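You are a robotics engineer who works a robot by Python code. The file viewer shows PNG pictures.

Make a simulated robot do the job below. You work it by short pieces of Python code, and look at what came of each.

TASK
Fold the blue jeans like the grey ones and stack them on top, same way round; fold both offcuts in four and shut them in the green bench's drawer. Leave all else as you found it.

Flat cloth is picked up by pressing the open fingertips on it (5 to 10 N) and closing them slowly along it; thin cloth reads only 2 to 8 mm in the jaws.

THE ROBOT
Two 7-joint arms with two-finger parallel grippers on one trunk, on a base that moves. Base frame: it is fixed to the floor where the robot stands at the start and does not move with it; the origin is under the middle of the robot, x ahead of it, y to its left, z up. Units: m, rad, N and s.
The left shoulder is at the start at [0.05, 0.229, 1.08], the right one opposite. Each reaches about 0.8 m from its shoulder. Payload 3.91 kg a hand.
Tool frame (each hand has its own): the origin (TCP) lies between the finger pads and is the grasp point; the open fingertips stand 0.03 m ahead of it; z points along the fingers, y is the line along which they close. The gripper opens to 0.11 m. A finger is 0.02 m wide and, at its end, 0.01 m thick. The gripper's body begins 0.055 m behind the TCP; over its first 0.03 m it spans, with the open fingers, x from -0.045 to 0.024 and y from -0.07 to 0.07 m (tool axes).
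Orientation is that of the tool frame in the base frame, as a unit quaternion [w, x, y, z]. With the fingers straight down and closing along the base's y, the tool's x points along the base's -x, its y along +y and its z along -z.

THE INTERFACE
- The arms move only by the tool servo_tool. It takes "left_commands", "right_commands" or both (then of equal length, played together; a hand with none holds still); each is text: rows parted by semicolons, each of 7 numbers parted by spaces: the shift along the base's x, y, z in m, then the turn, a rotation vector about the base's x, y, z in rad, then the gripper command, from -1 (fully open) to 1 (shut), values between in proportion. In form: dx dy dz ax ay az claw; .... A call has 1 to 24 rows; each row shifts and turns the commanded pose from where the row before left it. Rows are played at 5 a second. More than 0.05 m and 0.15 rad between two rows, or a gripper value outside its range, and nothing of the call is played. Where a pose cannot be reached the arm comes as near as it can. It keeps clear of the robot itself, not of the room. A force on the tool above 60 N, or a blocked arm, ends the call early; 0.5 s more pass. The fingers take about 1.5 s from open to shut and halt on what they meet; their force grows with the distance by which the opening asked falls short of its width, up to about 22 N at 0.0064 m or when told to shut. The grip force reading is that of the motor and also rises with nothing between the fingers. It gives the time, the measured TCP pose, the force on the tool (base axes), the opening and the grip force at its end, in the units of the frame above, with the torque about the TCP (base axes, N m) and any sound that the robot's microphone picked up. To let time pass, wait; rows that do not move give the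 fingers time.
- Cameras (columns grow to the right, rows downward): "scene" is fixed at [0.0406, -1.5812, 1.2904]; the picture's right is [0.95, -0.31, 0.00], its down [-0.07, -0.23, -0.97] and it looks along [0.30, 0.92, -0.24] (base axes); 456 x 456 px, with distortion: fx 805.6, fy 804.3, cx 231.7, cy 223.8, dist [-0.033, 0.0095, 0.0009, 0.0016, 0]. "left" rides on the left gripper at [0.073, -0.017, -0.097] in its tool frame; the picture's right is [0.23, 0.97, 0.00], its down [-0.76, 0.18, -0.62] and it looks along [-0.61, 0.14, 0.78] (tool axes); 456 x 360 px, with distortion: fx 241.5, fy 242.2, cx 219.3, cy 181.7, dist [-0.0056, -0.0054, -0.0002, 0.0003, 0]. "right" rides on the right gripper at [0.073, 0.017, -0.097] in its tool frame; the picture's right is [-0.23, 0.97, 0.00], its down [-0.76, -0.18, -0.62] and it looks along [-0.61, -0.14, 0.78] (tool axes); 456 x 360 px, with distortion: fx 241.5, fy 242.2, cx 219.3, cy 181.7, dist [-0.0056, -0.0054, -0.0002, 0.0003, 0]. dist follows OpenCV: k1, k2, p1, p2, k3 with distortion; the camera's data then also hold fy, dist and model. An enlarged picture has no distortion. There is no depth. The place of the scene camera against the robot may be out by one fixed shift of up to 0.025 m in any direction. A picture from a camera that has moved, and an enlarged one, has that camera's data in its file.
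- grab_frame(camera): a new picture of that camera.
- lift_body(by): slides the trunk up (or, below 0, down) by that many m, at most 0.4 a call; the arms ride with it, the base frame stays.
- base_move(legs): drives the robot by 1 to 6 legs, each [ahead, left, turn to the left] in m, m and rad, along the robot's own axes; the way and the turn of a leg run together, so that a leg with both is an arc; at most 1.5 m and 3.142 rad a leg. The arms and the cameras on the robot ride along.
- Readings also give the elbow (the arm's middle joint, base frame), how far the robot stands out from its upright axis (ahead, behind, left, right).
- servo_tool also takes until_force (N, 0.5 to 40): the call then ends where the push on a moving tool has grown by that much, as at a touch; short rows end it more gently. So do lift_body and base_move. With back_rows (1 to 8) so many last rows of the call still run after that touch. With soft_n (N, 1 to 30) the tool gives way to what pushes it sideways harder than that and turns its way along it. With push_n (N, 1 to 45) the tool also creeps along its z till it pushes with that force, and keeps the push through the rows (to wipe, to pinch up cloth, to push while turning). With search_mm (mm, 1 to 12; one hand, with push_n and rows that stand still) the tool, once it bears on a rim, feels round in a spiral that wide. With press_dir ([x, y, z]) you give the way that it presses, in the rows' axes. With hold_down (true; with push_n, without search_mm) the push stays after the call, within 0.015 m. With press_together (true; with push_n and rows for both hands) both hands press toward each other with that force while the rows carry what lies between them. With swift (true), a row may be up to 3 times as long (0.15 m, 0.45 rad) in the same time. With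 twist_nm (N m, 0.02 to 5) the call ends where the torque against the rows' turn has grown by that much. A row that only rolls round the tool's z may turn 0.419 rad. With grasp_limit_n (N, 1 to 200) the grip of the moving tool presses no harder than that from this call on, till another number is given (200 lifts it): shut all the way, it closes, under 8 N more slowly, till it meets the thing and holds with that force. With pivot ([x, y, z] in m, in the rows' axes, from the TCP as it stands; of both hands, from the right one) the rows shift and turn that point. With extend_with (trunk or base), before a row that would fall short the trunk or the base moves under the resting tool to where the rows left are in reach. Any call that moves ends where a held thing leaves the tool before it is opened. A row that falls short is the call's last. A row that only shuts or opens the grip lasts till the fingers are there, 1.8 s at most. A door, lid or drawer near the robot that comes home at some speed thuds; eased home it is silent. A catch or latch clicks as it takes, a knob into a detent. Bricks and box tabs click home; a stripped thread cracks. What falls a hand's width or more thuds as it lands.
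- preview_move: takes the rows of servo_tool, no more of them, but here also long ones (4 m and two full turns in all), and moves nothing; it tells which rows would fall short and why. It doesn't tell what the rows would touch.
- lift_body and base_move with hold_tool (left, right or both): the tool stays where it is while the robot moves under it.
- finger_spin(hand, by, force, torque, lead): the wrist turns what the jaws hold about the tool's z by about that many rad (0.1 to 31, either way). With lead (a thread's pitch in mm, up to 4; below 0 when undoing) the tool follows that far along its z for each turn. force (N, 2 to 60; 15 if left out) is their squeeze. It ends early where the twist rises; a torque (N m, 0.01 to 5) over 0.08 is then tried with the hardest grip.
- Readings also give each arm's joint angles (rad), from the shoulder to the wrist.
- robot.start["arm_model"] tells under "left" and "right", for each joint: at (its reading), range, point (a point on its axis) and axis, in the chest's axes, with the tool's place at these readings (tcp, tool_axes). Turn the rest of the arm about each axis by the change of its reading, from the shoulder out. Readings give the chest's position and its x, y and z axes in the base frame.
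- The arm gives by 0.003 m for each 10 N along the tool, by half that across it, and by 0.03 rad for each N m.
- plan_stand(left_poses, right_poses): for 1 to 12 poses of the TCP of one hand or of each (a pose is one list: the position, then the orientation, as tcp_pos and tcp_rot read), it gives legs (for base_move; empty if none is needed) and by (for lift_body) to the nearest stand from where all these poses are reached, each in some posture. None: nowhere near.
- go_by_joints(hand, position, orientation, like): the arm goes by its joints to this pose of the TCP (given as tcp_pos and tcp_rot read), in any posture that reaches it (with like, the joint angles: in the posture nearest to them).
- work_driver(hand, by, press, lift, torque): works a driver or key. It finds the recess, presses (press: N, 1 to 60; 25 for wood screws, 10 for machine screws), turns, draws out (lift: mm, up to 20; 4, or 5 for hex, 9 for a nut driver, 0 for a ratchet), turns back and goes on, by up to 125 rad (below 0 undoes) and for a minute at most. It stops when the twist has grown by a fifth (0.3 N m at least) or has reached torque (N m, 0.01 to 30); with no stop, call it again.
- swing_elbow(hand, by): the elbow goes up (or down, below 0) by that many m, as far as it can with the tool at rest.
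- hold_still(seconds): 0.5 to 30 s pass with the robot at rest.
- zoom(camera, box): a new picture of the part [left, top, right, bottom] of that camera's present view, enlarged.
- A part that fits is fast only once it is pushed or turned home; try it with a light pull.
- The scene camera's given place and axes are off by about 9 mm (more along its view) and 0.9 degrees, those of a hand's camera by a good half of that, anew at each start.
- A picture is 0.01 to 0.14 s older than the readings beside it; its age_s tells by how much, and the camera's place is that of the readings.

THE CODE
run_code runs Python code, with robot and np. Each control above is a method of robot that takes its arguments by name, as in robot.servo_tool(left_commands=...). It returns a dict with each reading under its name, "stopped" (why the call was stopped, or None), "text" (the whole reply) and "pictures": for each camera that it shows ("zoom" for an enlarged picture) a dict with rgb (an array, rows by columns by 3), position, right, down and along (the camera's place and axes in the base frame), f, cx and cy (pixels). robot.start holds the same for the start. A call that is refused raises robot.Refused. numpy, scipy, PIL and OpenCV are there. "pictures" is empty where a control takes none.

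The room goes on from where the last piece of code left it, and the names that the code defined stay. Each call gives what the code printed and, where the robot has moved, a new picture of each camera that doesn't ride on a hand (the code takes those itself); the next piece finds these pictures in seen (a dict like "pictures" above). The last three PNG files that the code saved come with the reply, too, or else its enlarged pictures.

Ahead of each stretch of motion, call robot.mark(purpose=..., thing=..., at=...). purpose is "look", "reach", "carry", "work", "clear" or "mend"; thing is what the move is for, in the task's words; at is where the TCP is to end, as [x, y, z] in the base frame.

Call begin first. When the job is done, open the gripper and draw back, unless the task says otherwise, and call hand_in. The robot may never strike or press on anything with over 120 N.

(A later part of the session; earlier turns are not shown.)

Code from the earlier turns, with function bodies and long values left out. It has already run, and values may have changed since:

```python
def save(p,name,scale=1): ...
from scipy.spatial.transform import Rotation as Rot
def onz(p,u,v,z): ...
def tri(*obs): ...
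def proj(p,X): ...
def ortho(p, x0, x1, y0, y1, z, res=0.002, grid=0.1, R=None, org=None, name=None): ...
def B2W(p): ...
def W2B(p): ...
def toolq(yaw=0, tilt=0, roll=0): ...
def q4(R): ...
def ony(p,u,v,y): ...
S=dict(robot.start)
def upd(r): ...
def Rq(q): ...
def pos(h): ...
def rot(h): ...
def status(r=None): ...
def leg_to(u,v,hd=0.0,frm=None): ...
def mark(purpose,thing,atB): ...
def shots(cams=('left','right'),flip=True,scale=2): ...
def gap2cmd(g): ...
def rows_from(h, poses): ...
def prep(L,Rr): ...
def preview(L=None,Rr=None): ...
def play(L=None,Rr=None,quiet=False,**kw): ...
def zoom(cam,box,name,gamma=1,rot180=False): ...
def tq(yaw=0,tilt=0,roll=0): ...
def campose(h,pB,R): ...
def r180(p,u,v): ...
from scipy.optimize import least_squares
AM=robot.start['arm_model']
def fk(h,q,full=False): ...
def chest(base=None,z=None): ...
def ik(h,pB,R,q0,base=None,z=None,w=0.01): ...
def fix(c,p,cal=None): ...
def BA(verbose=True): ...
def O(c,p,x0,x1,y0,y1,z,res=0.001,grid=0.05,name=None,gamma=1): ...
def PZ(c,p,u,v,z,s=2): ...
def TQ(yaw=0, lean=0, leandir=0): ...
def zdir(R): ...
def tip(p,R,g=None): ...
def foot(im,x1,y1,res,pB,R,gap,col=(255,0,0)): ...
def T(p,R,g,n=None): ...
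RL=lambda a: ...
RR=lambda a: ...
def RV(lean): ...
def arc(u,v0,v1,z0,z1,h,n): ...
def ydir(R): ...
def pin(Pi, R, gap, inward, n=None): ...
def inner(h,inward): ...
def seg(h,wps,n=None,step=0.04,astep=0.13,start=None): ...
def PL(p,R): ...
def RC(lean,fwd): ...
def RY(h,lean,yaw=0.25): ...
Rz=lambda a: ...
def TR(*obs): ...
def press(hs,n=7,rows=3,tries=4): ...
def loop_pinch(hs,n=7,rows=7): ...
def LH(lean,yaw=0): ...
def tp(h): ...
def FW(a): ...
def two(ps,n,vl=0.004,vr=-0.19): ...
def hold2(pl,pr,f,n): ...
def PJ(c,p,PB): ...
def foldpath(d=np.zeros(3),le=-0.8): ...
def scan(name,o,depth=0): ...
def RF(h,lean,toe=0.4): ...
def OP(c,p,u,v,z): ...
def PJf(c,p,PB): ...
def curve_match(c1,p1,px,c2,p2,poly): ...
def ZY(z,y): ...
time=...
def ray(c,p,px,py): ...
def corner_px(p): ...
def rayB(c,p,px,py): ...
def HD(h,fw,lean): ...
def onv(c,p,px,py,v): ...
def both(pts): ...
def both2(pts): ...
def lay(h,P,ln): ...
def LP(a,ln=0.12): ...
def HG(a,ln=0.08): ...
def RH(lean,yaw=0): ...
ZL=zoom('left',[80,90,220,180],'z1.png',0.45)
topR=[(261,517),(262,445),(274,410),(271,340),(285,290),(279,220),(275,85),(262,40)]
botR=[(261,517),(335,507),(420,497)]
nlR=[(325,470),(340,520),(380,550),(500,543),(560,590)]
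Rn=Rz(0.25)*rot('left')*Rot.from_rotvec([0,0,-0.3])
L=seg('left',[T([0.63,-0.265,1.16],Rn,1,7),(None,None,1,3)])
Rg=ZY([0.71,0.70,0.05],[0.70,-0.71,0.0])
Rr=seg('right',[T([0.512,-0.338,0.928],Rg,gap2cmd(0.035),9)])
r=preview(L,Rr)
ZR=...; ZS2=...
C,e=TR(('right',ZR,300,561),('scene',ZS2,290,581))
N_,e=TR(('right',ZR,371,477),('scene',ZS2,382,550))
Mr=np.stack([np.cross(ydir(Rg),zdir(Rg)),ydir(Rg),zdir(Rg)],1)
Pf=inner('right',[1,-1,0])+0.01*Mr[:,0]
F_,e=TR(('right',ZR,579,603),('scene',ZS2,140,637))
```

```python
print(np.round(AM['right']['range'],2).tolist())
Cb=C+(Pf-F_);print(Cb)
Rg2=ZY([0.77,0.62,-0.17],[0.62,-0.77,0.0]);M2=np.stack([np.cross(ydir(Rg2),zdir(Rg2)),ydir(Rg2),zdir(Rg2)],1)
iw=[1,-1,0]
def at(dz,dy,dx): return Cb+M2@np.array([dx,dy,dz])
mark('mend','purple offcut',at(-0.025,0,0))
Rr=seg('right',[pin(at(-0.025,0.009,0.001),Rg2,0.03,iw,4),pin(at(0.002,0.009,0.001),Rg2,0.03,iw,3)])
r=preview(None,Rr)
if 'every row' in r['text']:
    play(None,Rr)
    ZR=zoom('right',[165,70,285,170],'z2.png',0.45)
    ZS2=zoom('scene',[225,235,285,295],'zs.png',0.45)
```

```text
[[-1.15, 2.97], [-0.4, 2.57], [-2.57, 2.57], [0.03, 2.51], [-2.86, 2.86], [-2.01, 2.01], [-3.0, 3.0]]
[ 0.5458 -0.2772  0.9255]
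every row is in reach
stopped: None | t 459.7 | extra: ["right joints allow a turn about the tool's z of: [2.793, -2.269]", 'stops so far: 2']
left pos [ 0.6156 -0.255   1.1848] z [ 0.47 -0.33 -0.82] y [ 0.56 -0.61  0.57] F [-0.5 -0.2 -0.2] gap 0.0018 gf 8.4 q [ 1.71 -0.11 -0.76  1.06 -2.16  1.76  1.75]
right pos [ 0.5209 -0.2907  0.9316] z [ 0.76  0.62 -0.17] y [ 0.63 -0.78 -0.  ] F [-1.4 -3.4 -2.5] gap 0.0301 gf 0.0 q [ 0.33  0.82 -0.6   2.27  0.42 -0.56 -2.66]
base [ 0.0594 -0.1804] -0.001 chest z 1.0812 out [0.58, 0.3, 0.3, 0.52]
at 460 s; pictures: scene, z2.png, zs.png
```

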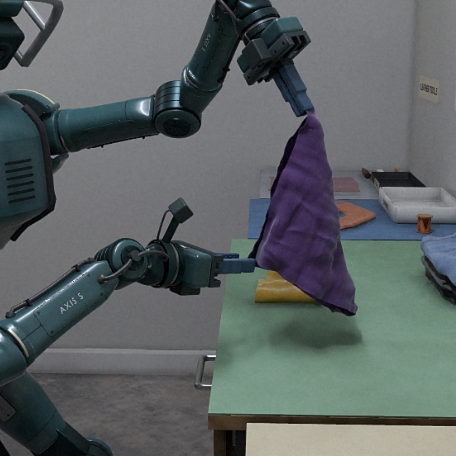

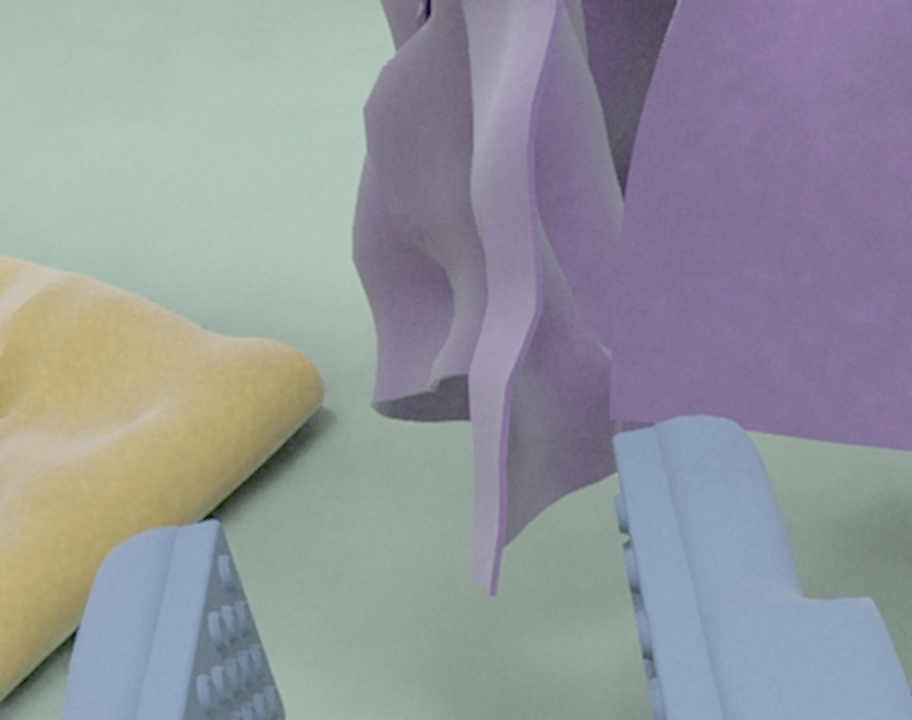

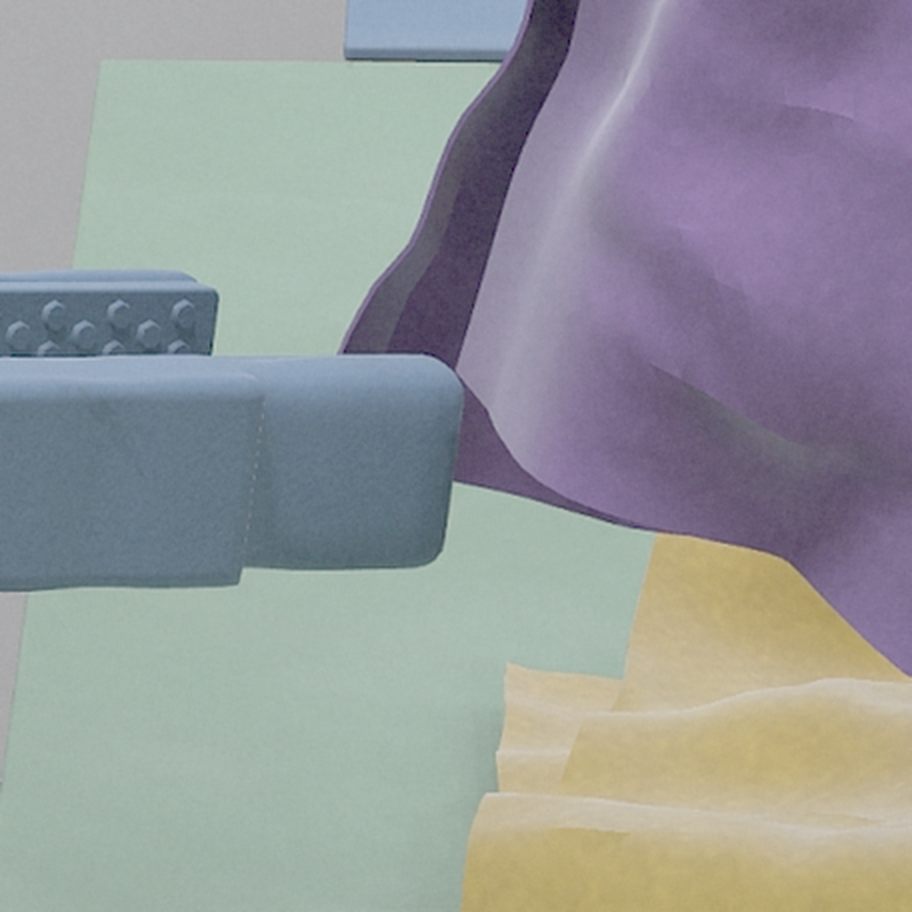

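```python
mark('mend','purple offcut',at(-0.013,0,0))
Rr=seg('right',[pin(at(0.017,0.008,-0.001),Rg2,0.026,iw,3),pin(at(0.018,0.006,-0.001),Rg2,0.012,iw,2),pin(at(0.018,0.003,-0.001),Rg2,0.0,iw,2),(None,None,1,1)])
play(None,Rr)
ZR=zoom('right',[150,50,300,180],'z2.png',0.45)
ZS2=zoom('scene',[225,225,295,295],'zs.png',0.45)
```

```text
stopped: None | t 461.8 | extra: ["right joints allow a turn about the tool's z of: [2.793, -2.269]", 'stops so far: 2']
left pos [ 0.6156 -0.255   1.1849] z [ 0.47 -0.33 -0.82] y [ 0.56 -0.61  0.57] F [-0.3 -0.1 -0.1] gap 0.0018 gf 7.9 q [ 1.72 -0.11 -0.76  1.05 -2.16  1.76  1.75]
right pos [ 0.5384 -0.2869  0.9263] z [ 0.77  0.62 -0.17] y [ 0.63 -0.78 -0.  ] F [-1.4 -3.5 -2.5] gap 0.0016 gf 19.0 q [ 0.39  0.81 -0.66  2.21  0.41 -0.53 -2.64]
base [ 0.0594 -0.1804] -0.001 chest z 1.0805 out [0.58, 0.3, 0.3, 0.52]
at 462 s; pictures: scene, z2.png, zs.png
```

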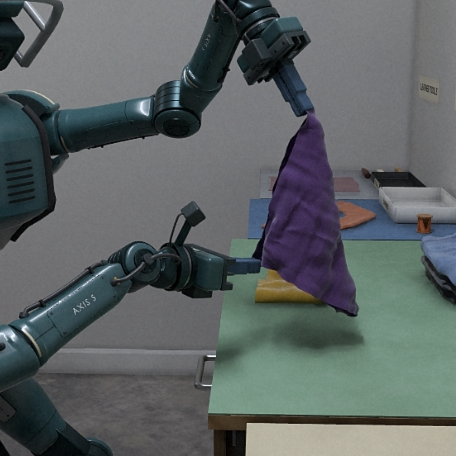

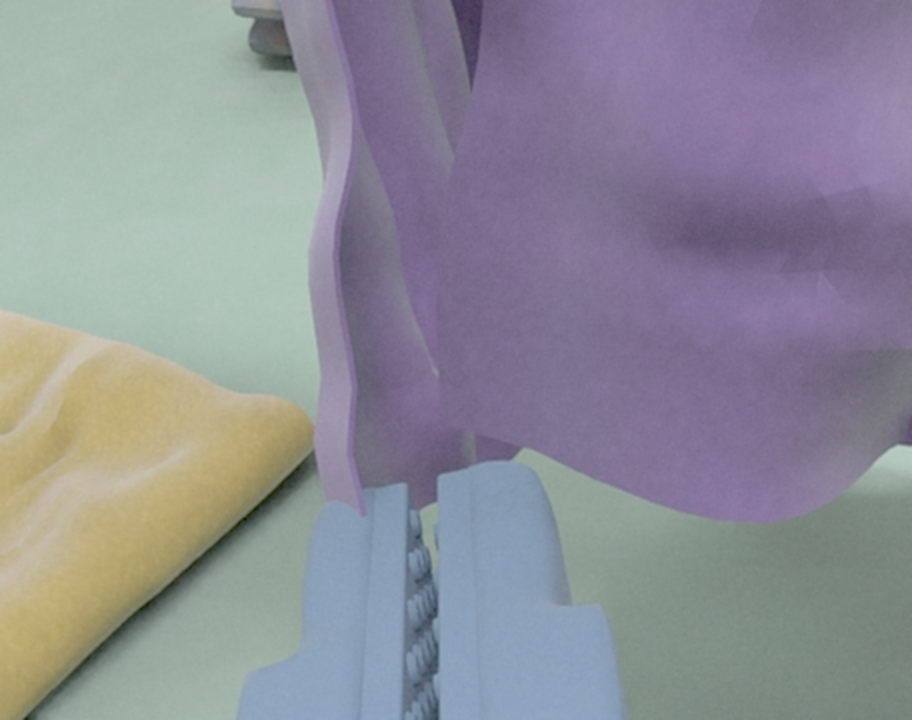

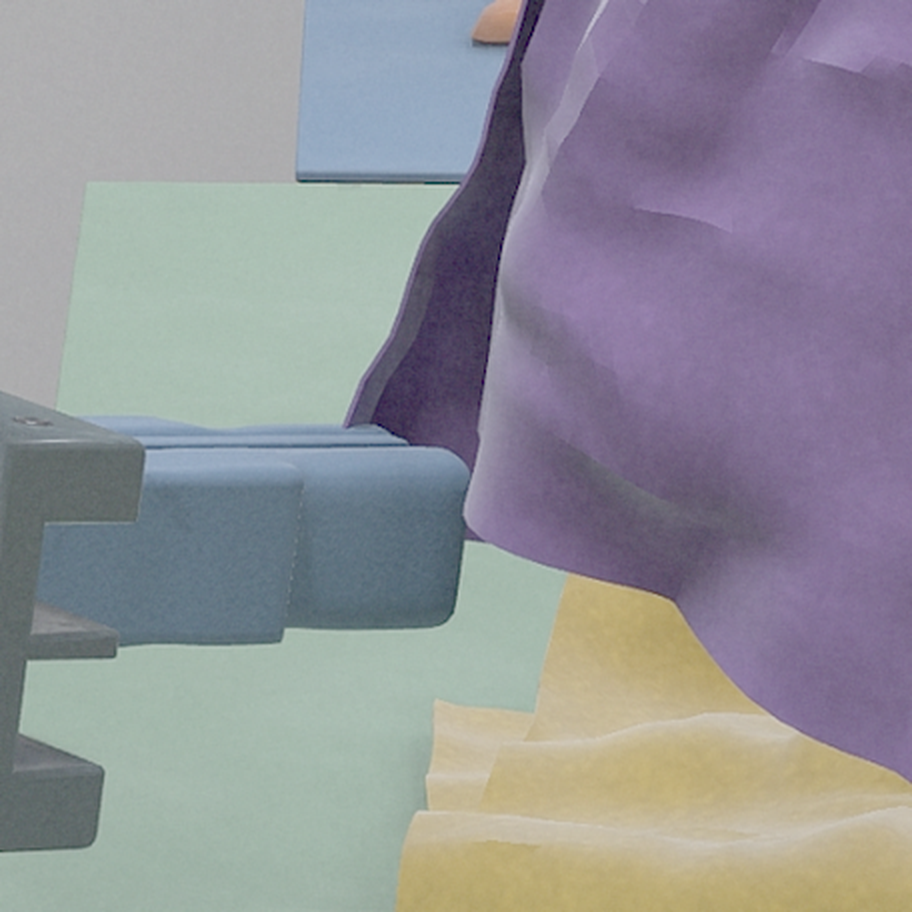

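```python
def HY(yaw,fw,lean): return FW(fw)*TQ(yaw,lean,-np.pi/2)
print(tp('left'),tp('right'),W2B(S['right_elbow']))
def az(a,pitch=0): 
    return ZY([np.cos(a)*np.cos(pitch),np.sin(a)*np.cos(pitch),np.sin(pitch)],[np.sin(a),-np.cos(a),0])
cands={
'direct':[T([0.55,-0.33,0.97],az(1.1,-0.5),1,6),T([0.52,-0.30,1.09],HD('right',0.25,0.3),1,10)],
'up':[T([0.555,-0.30,0.96],az(0.7,0.3),1,4),T([0.54,-0.32,1.0],az(1.2,0.1),1,5),T([0.52,-0.30,1.09],HD('right',0.25,0.3),1,12)],
'up2':[T([0.555,-0.30,0.96],az(0.85,0.25),1,4),T([0.54,-0.32,1.0],az(1.3,-0.1),1,5),T([0.52,-0.30,1.09],HD('right',0.25,0.3),1,12)],
}
for k,w in cands.items():
    print('--',k)
    L=seg('left',[T([0.53,-0.07,1.10],HY(4.8,0.3,0.2),1,16)])
    preview(L,seg('right',w))
```

```text
[ 0.6296 -0.2651  1.1603] [ 0.5614 -0.2683  0.9213] [ 0.2076 -0.6279  0.8801]
-- direct
every row is in reach
-- up
every row is in reach
-- up2
every row is in reach
at 462 s; pictures: scene
```

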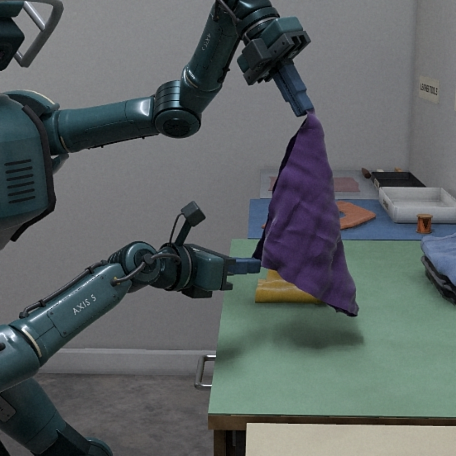

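```python
mark('mend','purple offcut',[0.58,-0.18,1.13])
r=upd(robot.base_move(legs=[leg_to(0.13,-0.30)]));status(r)
time.sleep(0.5)
def mk():
    a=tp('left');b=tp('right')
    Rr=seg('right',[T(b+[-0.008,-0.012,0.04],az(0.85,0.25),1,4),T([0.605,-0.42,1.0],az(1.3,-0.1),1,5),T([0.58,-0.415,1.10],HD('right',0.25,0.3),1,12),(None,None,1,1)])
    L=seg('left',[T([0.66,-0.30,1.135],Rz(0.1)*rot('left')*Rot.from_rotvec([0,0,-0.4]),1,7),T([0.58,-0.187,1.10],HY(4.9,0.28,0.2),1,14),(None,None,1,1)])
    return L,Rr
L,Rr=mk()
n=max(len(L),len(Rr));Lp=L+[L[-1]]*(n-len(L));Rp=Rr+[Rr[-1]]*(n-len(Rr))
D=[np.linalg.norm(a[0]+0.03*zdir(a[1])-b[0]-0.03*zdir(b[1])) for a,b in zip(Lp,Rp)];print(np.round(D,3))
r=preview(L,Rr)
if 'every row' in r['text'] and max(D)<0.25:
    play(L,Rr)
    time.sleep(2.0)
    p=shots();PX_=p
    ZS=zoom('scene',[190,110,420,360],'zs.png',0.5)
```

```text
stopped: None | t 463.9 | extra: ['stops so far: 2']
left pos [ 0.6872 -0.373   1.1848] z [ 0.47 -0.33 -0.82] y [ 0.56 -0.61  0.57] F [-0.2 -0.2  0.3] gap 0.0018 gf 7.9 q [ 1.72 -0.11 -0.76  1.05 -2.16  1.76  1.75]
right pos [ 0.6098 -0.4044  0.9263] z [ 0.77  0.62 -0.17] y [ 0.63 -0.78 -0.  ] F [-0.9 -4.  -2.8] gap 0.0016 gf 18.8 q [ 0.39  0.81 -0.66  2.21  0.41 -0.53 -2.64]
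base [ 0.1276 -0.3022] -0.001 chest z 1.0805 out [0.58, 0.3, 0.3, 0.52]
[0.235 0.222 0.211 0.202 0.196 0.193 0.192 0.192 0.193 0.191 0.189 0.188 0.189 0.19  0.192 0.196 0.2   0.206 0.212 0.22  0.228 0.228]
every row is in reach
stopped: None | t 470.1 | extra: ["left joints allow a turn about the tool's z of: [5.934, 0.0]", "right joints allow a turn about the tool's z of: [4.014, -2.443]", 'stops so far: 2']
left pos [ 0.5716 -0.1802  1.128 ] z [ 0.27 -0.2  -0.94] y [0.95 0.18 0.24] F [ 0.  -0.1  0.1] gap 0.0018 gf 8.5 q [ 1.91  0.67 -1.25  1.78 -1.36  1.73  2.92]
right pos [ 0.5719 -0.4234  1.1275] z [ 0.24  0.29 -0.93] y [ 0.97 -0.    0.25] F [-0.6 -1.3 -0.6] gap 0.0016 gf 18.9 q [ 2.44  0.7  -1.96  1.77 -0.94  1.27 -0.64]
base [ 0.1279 -0.3025] -0.001 chest z 1.0804 out [0.49, 0.3, 0.47, 0.48]
at 470 s; pictures: scene, left.png, right.png, zs.png
```

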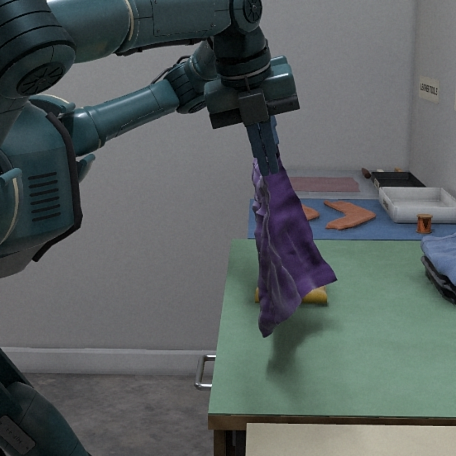

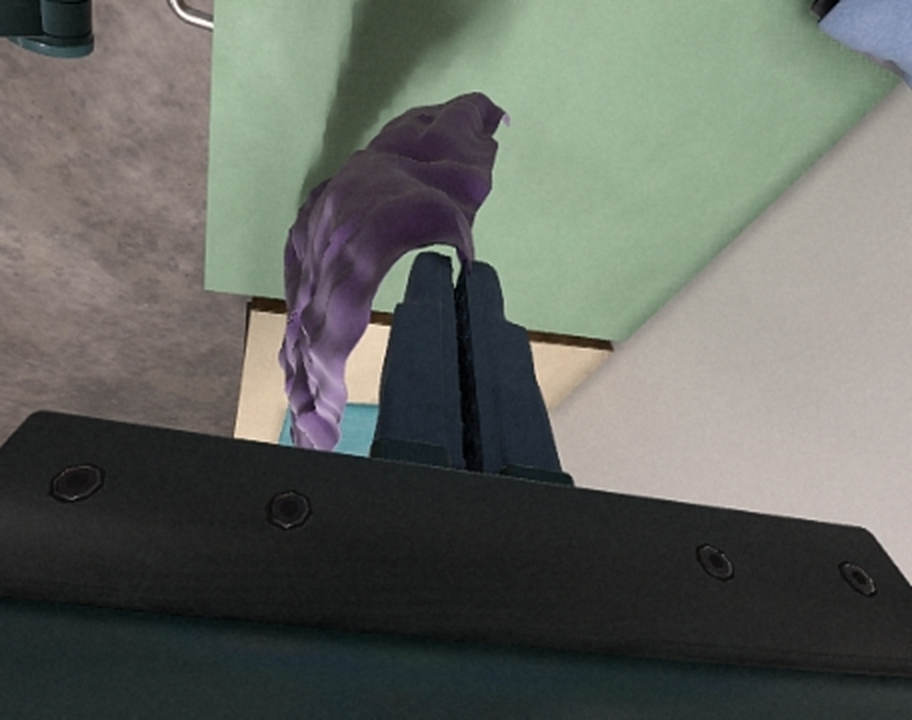

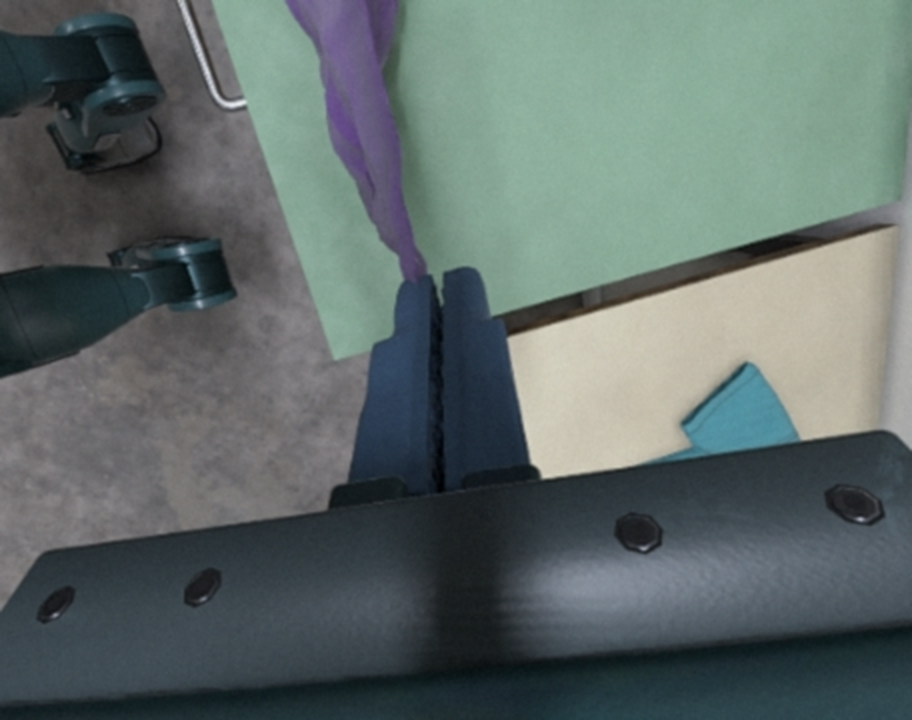

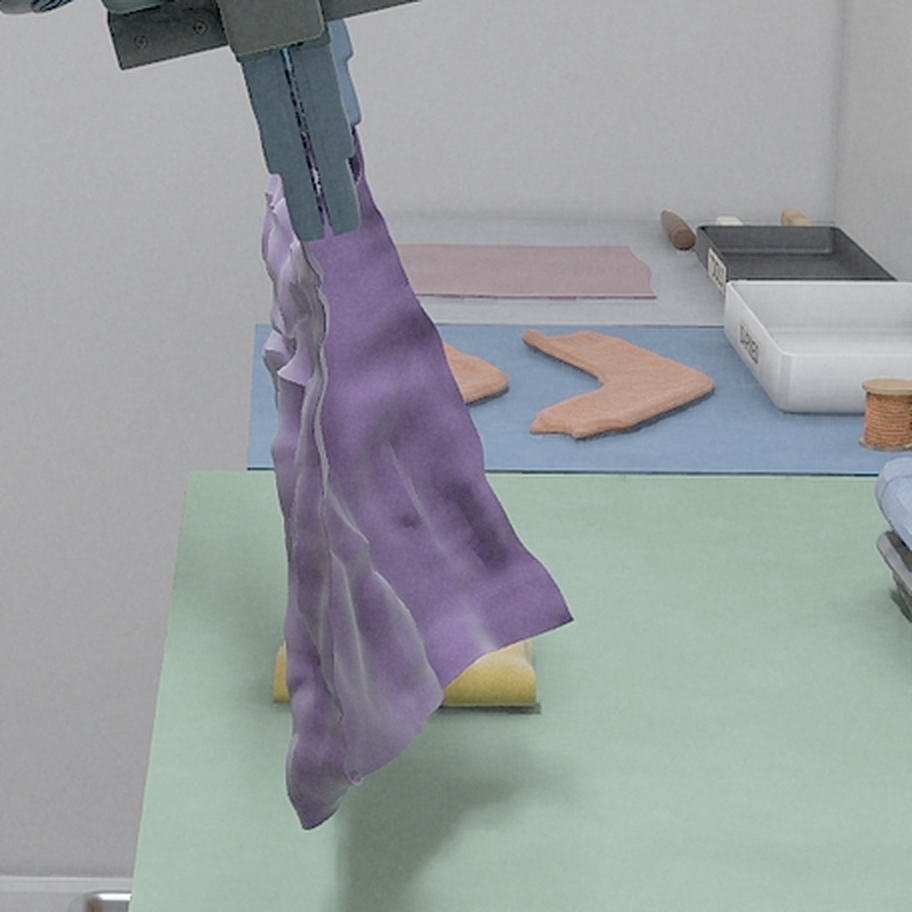

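```python
import inspect
P=shots(('scene','left','right'))
print(tp('left'),tp('right'))
print(S.keys())
```

```text
[ 0.5798 -0.1861  1.0997] [ 0.579  -0.4146  1.0997]
dict_keys(['stopped', 'text', 'clock', 'left_tcp_pos', 'left_tcp_rot', 'left_contact_force', 'left_ft_torque', 'left_finger_gap', 'left_gripper_force', 'left_joint angles', 'left_elbow', 'right_tcp_pos', 'right_tcp_rot', 'right_contact_force', 'right_ft_torque', 'right_finger_gap', 'right_gripper_force', 'right_joint angles', 'right_elbow', 'trunk travel left (down, up)', 'robot x, y, heading', 'stands out', 'chest position', 'chest axes', 'pictures', 'arm_model', "left joints allow a turn about the tool's z of", "right joints allow a turn about the tool's z of", 'left_mean force', 'right_mean force', 'the trunk leant on something, up to 29 N', 'stops so far', 'stopped in leg 1'])
at 470 s; pictures: scene.png, left.png, right.png
```

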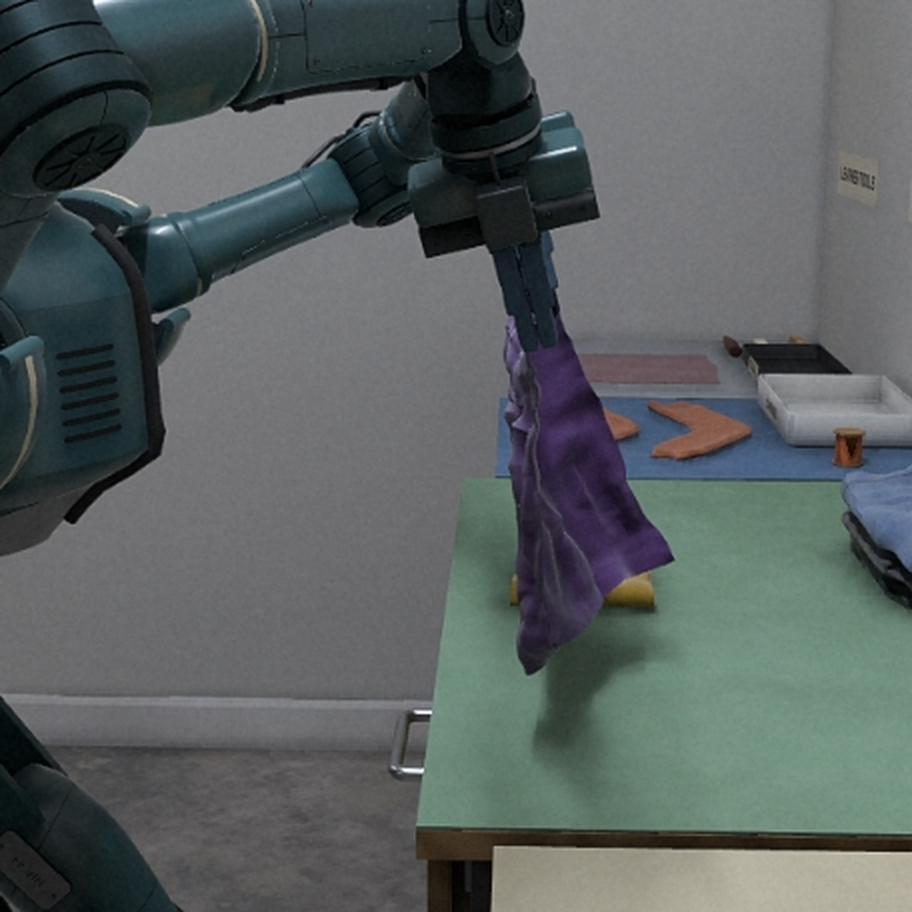

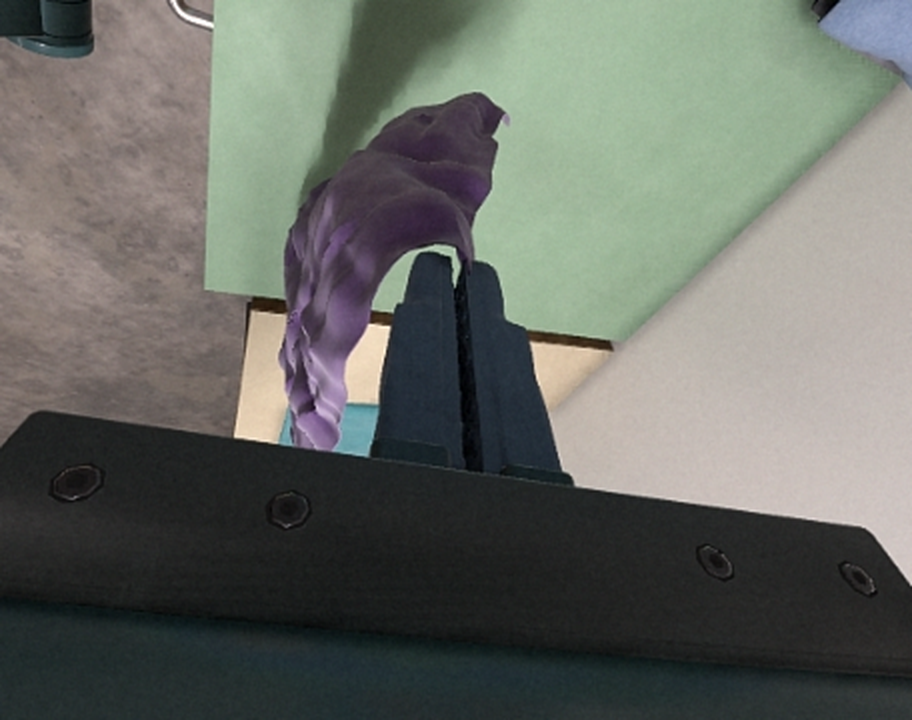

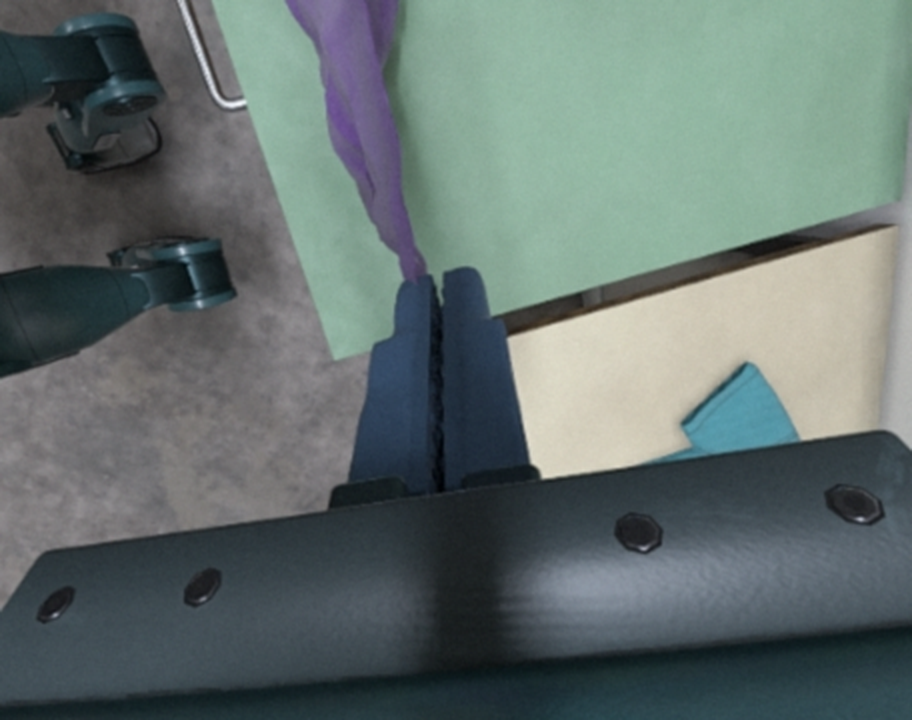

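```python
status()
print(S['text'])
print('corner',TR(('scene',P['scene'],672,560),('left',P['left'],508,120)))
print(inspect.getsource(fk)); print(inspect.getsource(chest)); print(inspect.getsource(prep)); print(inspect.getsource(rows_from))
print(AM['left']['range'])
```

```text
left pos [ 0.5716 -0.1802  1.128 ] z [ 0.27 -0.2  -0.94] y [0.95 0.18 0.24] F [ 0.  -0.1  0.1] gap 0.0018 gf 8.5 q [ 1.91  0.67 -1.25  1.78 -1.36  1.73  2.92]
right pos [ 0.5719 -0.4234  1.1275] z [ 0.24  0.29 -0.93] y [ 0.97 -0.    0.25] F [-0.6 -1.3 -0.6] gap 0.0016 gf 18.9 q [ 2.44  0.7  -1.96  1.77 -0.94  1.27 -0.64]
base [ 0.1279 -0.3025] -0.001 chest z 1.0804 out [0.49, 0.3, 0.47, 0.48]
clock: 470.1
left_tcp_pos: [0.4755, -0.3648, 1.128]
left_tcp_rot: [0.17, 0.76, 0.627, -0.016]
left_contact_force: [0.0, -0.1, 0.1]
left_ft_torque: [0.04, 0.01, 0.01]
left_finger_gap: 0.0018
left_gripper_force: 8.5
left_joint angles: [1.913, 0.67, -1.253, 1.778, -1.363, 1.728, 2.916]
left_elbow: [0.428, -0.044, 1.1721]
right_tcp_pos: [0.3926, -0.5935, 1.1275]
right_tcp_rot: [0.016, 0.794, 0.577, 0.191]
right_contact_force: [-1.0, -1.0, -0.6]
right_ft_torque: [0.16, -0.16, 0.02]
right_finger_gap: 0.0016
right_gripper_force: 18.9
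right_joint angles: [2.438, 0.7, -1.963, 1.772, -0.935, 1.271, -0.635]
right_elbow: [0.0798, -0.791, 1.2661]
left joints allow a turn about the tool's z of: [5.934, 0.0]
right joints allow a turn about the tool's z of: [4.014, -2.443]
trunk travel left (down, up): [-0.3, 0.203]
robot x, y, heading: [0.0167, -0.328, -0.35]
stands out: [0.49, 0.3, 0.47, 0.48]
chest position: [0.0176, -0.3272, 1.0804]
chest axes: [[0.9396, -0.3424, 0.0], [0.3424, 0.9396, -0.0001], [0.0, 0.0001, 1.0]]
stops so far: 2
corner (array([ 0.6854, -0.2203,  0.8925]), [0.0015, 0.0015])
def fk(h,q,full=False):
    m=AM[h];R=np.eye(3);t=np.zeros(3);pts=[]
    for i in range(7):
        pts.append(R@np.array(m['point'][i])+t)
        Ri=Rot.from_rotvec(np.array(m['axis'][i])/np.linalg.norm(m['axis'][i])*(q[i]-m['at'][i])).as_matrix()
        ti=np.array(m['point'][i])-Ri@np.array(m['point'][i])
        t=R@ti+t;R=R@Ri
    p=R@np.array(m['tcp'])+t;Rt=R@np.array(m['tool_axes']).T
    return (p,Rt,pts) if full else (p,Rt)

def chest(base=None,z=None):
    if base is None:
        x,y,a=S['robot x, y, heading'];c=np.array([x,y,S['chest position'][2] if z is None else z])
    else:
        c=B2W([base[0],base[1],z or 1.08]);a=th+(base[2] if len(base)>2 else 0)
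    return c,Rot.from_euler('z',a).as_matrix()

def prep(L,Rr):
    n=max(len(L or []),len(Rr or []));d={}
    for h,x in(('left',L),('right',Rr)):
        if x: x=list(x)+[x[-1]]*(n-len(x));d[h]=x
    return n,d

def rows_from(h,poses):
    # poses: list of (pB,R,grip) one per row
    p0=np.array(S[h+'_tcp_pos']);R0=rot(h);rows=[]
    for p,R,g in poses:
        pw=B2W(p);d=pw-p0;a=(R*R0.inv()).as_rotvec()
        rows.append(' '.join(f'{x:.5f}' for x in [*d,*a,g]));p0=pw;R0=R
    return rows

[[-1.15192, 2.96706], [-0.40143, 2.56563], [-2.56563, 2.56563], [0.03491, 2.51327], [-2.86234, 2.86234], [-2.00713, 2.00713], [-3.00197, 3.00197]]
at 470 s; pictures: none, as the robot has not moved
```

```python
q0=np.array(S['left_joint angles'])
c_,Rc_=chest()
def fkB(h,q,base=None,z=None):
    c,Rc=chest(base,z);p,Rt,pts=fk(h,q,True)
    R=Rot.from_matrix(Rc@Rt);pB=W2B(Rc@p+c)
    return pB,R,[W2B(Rc@x+c) for x in pts]
print(fkB('left',q0)[0],pos('left'))
print(np.round(AM['left']['axis'],2),AM['left']['at'])
for yaw in [6.8,7.2,7.5,7.85]:
    q=q0.copy();q[4]+=np.pi;q[5]*=-1;q[6]=2.5
    for (u,z,fw) in [(0.58,1.10,0.25),(0.53,1.05,0.25),(0.66,0.93,0.3),(0.79,0.865,0.35),(0.68,0.905,0.55),(0.55,0.825,0.82)]:
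        R=HY(yaw,fw,0.25)
        q,e1,e2,el=ik('left',tip([u,-0.185,z],R),R,q)
        print(yaw,u,z,fw,q.round(2),round(e1,4),round(e2,3),el.round(2))
```

```text
[ 0.5709 -0.1812  1.1283] [ 0.5716 -0.1802  1.128 ]
[[ 0.   -1.    0.  ]
 [-0.3   0.    0.95]
 [-0.93 -0.2  -0.3 ]
 [ 0.33 -0.12 -0.94]
 [ 0.03  0.99 -0.12]
 [ 1.   -0.03  0.  ]
 [-0.    0.    1.  ]] [1.87972, 0.20577, -1.44426, 1.76645, -1.23866, 1.68756, -1.53484]
6.8 0.58 1.1 0.25 [ 1.85  0.68 -1.18  1.76  1.79 -1.74  1.65] 0.0 0.0 [0.42 0.11 1.16]
6.8 0.53 1.05 0.25 [ 1.78  0.79 -1.19  2.05  1.78 -1.66  1.8 ] 0.0 0.0 [0.4  0.13 1.14]
6.8 0.66 0.93 0.3 [ 1.55  0.7  -1.38  1.73  1.46 -1.38  1.51] 0.0 0.0 [0.43 0.11 1.08]
6.8 0.79 0.865 0.35 [ 1.46  0.43 -1.41  1.09  1.42 -1.2   1.13] 0.0 0.0 [0.47 0.04 1.05]
6.8 0.68 0.905 0.55 [ 1.43  0.76 -1.38  1.87  1.14 -1.22  1.59] 0.0 0.0 [0.41 0.13 1.05]
6.8 0.55 0.825 0.82 [ 1.04  0.95 -1.5   2.43  0.29 -1.25  2.02] 0.0 0.0 [0.35 0.17 0.98]
7.2 0.58 1.1 0.25 [ 1.87  0.69 -1.21  1.76  1.8  -1.73  2.05] 0.0 0.0 [0.42 0.11 1.16]
7.2 0.53 1.05 0.25 [ 1.8   0.8  -1.21  2.05  1.79 -1.64  2.2 ] 0.0 0.0 [0.4  0.14 1.14]
7.2 0.66 0.93 0.3 [ 1.57  0.71 -1.4   1.73  1.48 -1.37  1.91] 0.0 0.0 [0.43 0.11 1.08]
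7.2 0.79 0.865 0.35 [ 1.47  0.43 -1.43  1.09  1.44 -1.19  1.53] 0.0 0.0 [0.47 0.04 1.05]
7.2 0.68 0.905 0.55 [ 1.45  0.76 -1.4   1.87  1.14 -1.2   1.99] 0.0 0.0 [0.41 0.13 1.06]
7.2 0.55 0.825 0.82 [ 1.06  0.95 -1.52  2.43  0.29 -1.25  2.44] 0.0 0.0 [0.35 0.17 0.98]
7.5 0.58 1.1 0.25 [ 1.88  0.69 -1.22  1.76  1.81 -1.71  2.35] 0.0 0.0 [0.42 0.11 1.16]
7.5 0.53 1.05 0.25 [ 1.82  0.8  -1.23  2.05  1.8  -1.63  2.5 ] 0.0 0.0 [0.4  0.14 1.14]
7.5 0.66 0.93 0.3 [ 1.58  0.71 -1.42  1.73  1.48 -1.36  2.21] 0.0 0.0 [0.43 0.11 1.09]
7.5 0.79 0.865 0.35 [ 1.48  0.43 -1.45  1.09  1.45 -1.18  1.83] 0.0 0.0 [0.47 0.04 1.06]
7.5 0.68 0.905 0.55 [ 1.46  0.76 -1.42  1.87  1.15 -1.19  2.3 ] 0.0 0.0 [0.41 0.13 1.06]
7.5 0.55 0.825 0.82 [ 1.07  0.95 -1.54  2.43  0.29 -1.24  2.75] 0.0 0.0 [0.35 0.17 0.99]
7.85 0.58 1.1 0.25 [ 1.9   0.7  -1.25  1.76  1.82 -1.7   2.69] 0.0 0.0 [0.41 0.11 1.17]
7.85 0.53 1.05 0.25 [ 1.84  0.81 -1.26  2.05  1.81 -1.61  2.84] 0.0 0.0 [0.4  0.14 1.15]
7.85 0.66 0.93 0.3 [ 1.6   0.71 -1.44  1.73  1.5  -1.34  2.56] 0.0 0.0 [0.43 0.11 1.09]
7.85 0.79 0.865 0.35 [ 1.49  0.43 -1.47  1.09  1.47 -1.17  2.18] 0.0 0.0 [0.47 0.04 1.06]
7.85 0.68 0.905 0.55 [ 1.48  0.77 -1.44  1.87  1.16 -1.18  2.65] 0.0 0.0 [0.41 0.13 1.06]
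7.85 0.55 0.825 0.82 [ 0.89  0.93 -1.35  2.43  0.29 -1.28  2.98] 0.0 0.0 [0.34 0.16 0.96]
at 470 s; pictures: none, as the robot has not moved
```

```python
def flip_path(tipP,n=24,q7e=2.35,q5e=1.81,q6e=-1.71,shape=1.0):
    q=q0.copy();out=[];qs=[]
    for i in range(1,n+1):
        s=i/n
        # q5 runs mostly around the middle
        t=2*s-1; s5=0.5+0.5*np.sin(np.pi/2*t) if shape==2 else s
        w=np.array([q0[4]+(q5e-q0[4])*s5,q0[5]+(q6e-q0[5])*s,q0[6]+(q7e-q0[6])*s])
        tg=tipP(s)
        qp=q[:4].copy()
        def f(x):
            p,R,_=fkB('left',np.r_[x,w]);return np.r_[(p+0.03*zdir(R)-tg)*10,0.05*(x-qp)]
        x=least_squares(f,qp,bounds=([-1.1,-0.35,-2.5,0.1],[2.9,2.5,2.5,2.48])).x
        q=np.r_[x,w];p,R,pts=fkB('left',q);out.append((p,R,1));qs.append((q,pts[3],pts[5]))
    return out,qs
t0=tp('left')
W,qs=flip_path(lambda s:t0+np.array([0,0,0]))
Rp=rot('left')
for (p,R,g),(q,el,wr) in zip(W,qs):
    print(q.round(2),'el',el.round(2),'wr',wr.round(2),'z',zdir(R).round(2),'dR',round((R*Rp.inv()).magnitude(),2),(p+0.03*zdir(R)).round(3));Rp=R
r=preview(W)
```

```text
[ 1.9   0.76 -1.28  1.76 -1.23  1.58  2.89] el [0.4  0.13 1.16] wr [ 0.53 -0.11  1.3 ] z [ 0.21 -0.37 -0.91] dR 0.2 [ 0.58  -0.186  1.1  ]
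[ 1.88  0.85 -1.32  1.76 -1.1   1.44  2.87] el [0.38 0.15 1.15] wr [ 0.55 -0.07  1.28] z [ 0.16 -0.53 -0.84] dR 0.2 [ 0.58  -0.186  1.1  ]
[ 1.86  0.94 -1.35  1.77 -0.97  1.3   2.85] el [0.37 0.16 1.14] wr [ 0.55 -0.04  1.26] z [ 0.12 -0.67 -0.74] dR 0.2 [ 0.58  -0.186  1.1  ]
[ 1.82  1.02 -1.4   1.79 -0.83  1.16  2.82] el [0.35 0.18 1.13] wr [ 0.56 -0.01  1.23] z [ 0.11 -0.78 -0.61] dR 0.2 [ 0.58  -0.186  1.1  ]
[ 1.79  1.09 -1.44  1.83 -0.7   1.01  2.8 ] el [0.34 0.19 1.12] wr [0.55 0.   1.21] z [ 0.12 -0.87 -0.48] dR 0.2 [ 0.58  -0.186  1.1  ]
[ 1.75  1.15 -1.48  1.88 -0.57  0.87  2.77] el [0.32 0.2  1.11] wr [0.55 0.02 1.18] z [ 0.15 -0.92 -0.35] dR 0.19 [ 0.58  -0.186  1.1  ]
[ 1.72  1.21 -1.52  1.95 -0.44  0.73  2.75] el [0.3  0.21 1.1 ] wr [0.54 0.02 1.15] z [ 0.2  -0.95 -0.23] dR 0.19 [ 0.58  -0.186  1.1  ]
[ 1.69  1.26 -1.55  2.02 -0.31  0.58  2.73] el [0.29 0.22 1.09] wr [0.52 0.02 1.13] z [ 0.27 -0.96 -0.12] dR 0.18 [ 0.58  -0.186  1.1  ]
[ 1.66  1.3  -1.57  2.09 -0.17  0.44  2.7 ] el [0.28 0.22 1.09] wr [0.5  0.02 1.11] z [ 0.34 -0.94 -0.04] dR 0.17 [ 0.58  -0.186  1.1  ]
[ 1.65  1.33 -1.59  2.17 -0.04  0.3   2.68] el [0.27 0.22 1.09] wr [0.49 0.01 1.1 ] z [ 0.42 -0.91  0.01] dR 0.16 [ 0.58  -0.186  1.1  ]
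[ 1.64  1.35 -1.6   2.24  0.09  0.15  2.66] el [0.27 0.22 1.09] wr [0.47 0.   1.09] z [ 0.5  -0.86  0.03] dR 0.15 [ 0.58  -0.186  1.1  ]
[ 1.64  1.36 -1.6   2.31  0.22  0.01  2.63] el [0.26 0.23 1.09] wr [ 0.45 -0.01  1.09] z [ 0.58 -0.82  0.03] dR 0.14 [ 0.58  -0.186  1.1  ]
[ 1.66  1.36 -1.58  2.37  0.36 -0.13  2.61] el [0.26 0.23 1.09] wr [ 0.44 -0.02  1.1 ] z [ 0.64 -0.77 -0.  ] dR 0.12 [ 0.58  -0.186  1.1  ]
[ 1.68  1.35 -1.56  2.41  0.49 -0.28  2.59] el [0.26 0.22 1.09] wr [ 0.43 -0.03  1.11] z [ 0.69 -0.72 -0.05] dR 0.11 [ 0.58  -0.186  1.1  ]
[ 1.71  1.33 -1.53  2.44  0.62 -0.42  2.56] el [0.27 0.22 1.09] wr [ 0.42 -0.04  1.12] z [ 0.73 -0.67 -0.1 ] dR 0.1 [ 0.58  -0.186  1.1  ]
[ 1.74  1.29 -1.49  2.46  0.75 -0.56  2.54] el [0.28 0.22 1.1 ] wr [ 0.41 -0.05  1.14] z [ 0.76 -0.63 -0.17] dR 0.1 [ 0.58  -0.186  1.1  ]
[ 1.78  1.25 -1.45  2.45  0.88 -0.71  2.52] el [0.29 0.21 1.11] wr [ 0.41 -0.06  1.16] z [ 0.77 -0.58 -0.25] dR 0.1 [ 0.58  -0.186  1.1  ]
[ 1.81  1.19 -1.41  2.43  1.02 -0.85  2.49] el [0.31 0.21 1.12] wr [ 0.41 -0.07  1.17] z [ 0.78 -0.53 -0.34] dR 0.1 [ 0.58  -0.186  1.1  ]
[ 1.85  1.13 -1.37  2.39  1.15 -0.99  2.47] el [0.32 0.2  1.13] wr [ 0.41 -0.08  1.2 ] z [ 0.76 -0.48 -0.44] dR 0.11 [ 0.58  -0.186  1.1  ]
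[ 1.87  1.05 -1.33  2.33  1.28 -1.14  2.44] el [0.34 0.19 1.14] wr [ 0.42 -0.09  1.22] z [ 0.73 -0.42 -0.54] dR 0.12 [ 0.58  -0.186  1.1  ]
[ 1.89  0.97 -1.3   2.24  1.41 -1.28  2.42] el [0.36 0.17 1.15] wr [ 0.43 -0.11  1.24] z [ 0.67 -0.37 -0.65] dR 0.14 [ 0.58  -0.186  1.1  ]
[ 1.91  0.88 -1.27  2.11  1.55 -1.42  2.4 ] el [0.38 0.15 1.16] wr [ 0.45 -0.12  1.27] z [ 0.57 -0.31 -0.76] dR 0.16 [ 0.58  -0.186  1.1  ]
[ 1.91  0.78 -1.25  1.95  1.68 -1.57  2.37] el [0.4  0.13 1.16] wr [ 0.48 -0.13  1.29] z [ 0.43 -0.27 -0.86] dR 0.19 [ 0.58  -0.186  1.1  ]
[ 1.9   0.69 -1.24  1.76  1.81 -1.71  2.35] el [0.41 0.11 1.17] wr [ 0.53 -0.13  1.31] z [ 0.24 -0.24 -0.94] dR 0.22 [ 0.58  -0.186  1.1  ]
every row is in reach
at 470 s; pictures: scene
```

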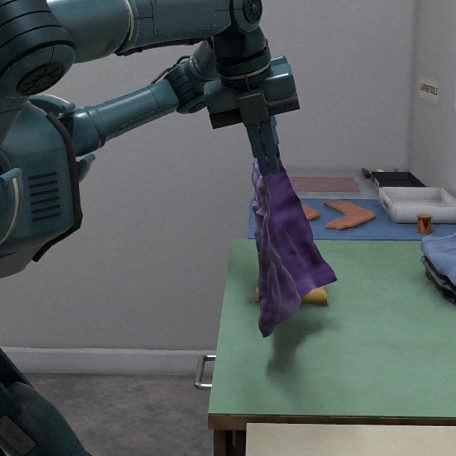

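```python
W,qs=flip_path(lambda s:t0+np.array([0,-0.03*np.sin(np.pi*s),0]),n=38)
Rp=rot('left');mx=0
for p,R,g in W: mx=max(mx,(R*Rp.inv()).magnitude());Rp=R
print(mx)
r1=preview(W[:24]); r2=preview(W)
if mx<0.15 and 'every row' in r1['text'] and 'every row' in r2['text']:
    mark('mend','purple offcut',W[-1][0])
    r=play(W[:24])
    err=np.linalg.norm(pos('left')-W[23][0]);ea=(rot('left')*W[23][1].inv()).magnitude();print(err,ea,qs[23][0].round(2))
    if err<0.006 and ea<0.05 and S['left_joint angles'][5]<0:
        r=play(W[24:])
    import time;time.sleep(2)
    P=shots(('scene','left','right'))
```

```text
0.1393277527471795
every row is in reach
every row is in reach
stopped: None | t 475.6 | extra: ["left joints allow a turn about the tool's z of: [6.283, -1.92]", 'stops so far: 2']
left pos [ 0.5591 -0.1931  1.1038] z [ 0.7  -0.71 -0.12] y [-0.01  0.17 -0.99] F [0.  0.5 0. ] gap 0.0018 gf 7.9 q [ 2.01  1.22 -1.84  2.42  0.48 -0.4   2.79]
right pos [ 0.572  -0.4236  1.1277] z [ 0.24  0.29 -0.93] y [ 0.97 -0.    0.25] F [-0.4 -1.3 -0.7] gap 0.0016 gf 18.7 q [ 2.44  0.7  -1.96  1.77 -0.94  1.27 -0.64]
base [ 0.1279 -0.3025] -0.001 chest z 1.08 out [0.49, 0.3, 0.57, 0.48]
0.0009750171052093049 0.006179509898946277 [ 1.71  1.24 -1.52  2.42  0.64 -0.44  2.56]
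stopped: None | t 478.9 | extra: ["left joints allow a turn about the tool's z of: [5.236, -1.222]", 'stops so far: 2']
left pos [ 0.5718 -0.1788  1.1278] z [ 0.25 -0.24 -0.94] y [-0.89  0.34 -0.32] F [-0.6 -0.2  0.1] gap 0.0018 gf 7.8 q [ 2.34  0.7  -1.82  1.77  2.09 -1.39  2.23]
right pos [ 0.5719 -0.4235  1.1276] z [ 0.24  0.29 -0.93] y [ 0.97 -0.    0.25] F [-0.2 -1.4 -0.9] gap 0.0016 gf 19.1 q [ 2.44  0.7  -1.96  1.77 -0.94  1.27 -0.64]
base [ 0.1279 -0.3025] -0.001 chest z 1.0799 out [0.49, 0.3, 0.48, 0.48]
at 481 s; pictures: scene, scene.png, left.png, right.png
```

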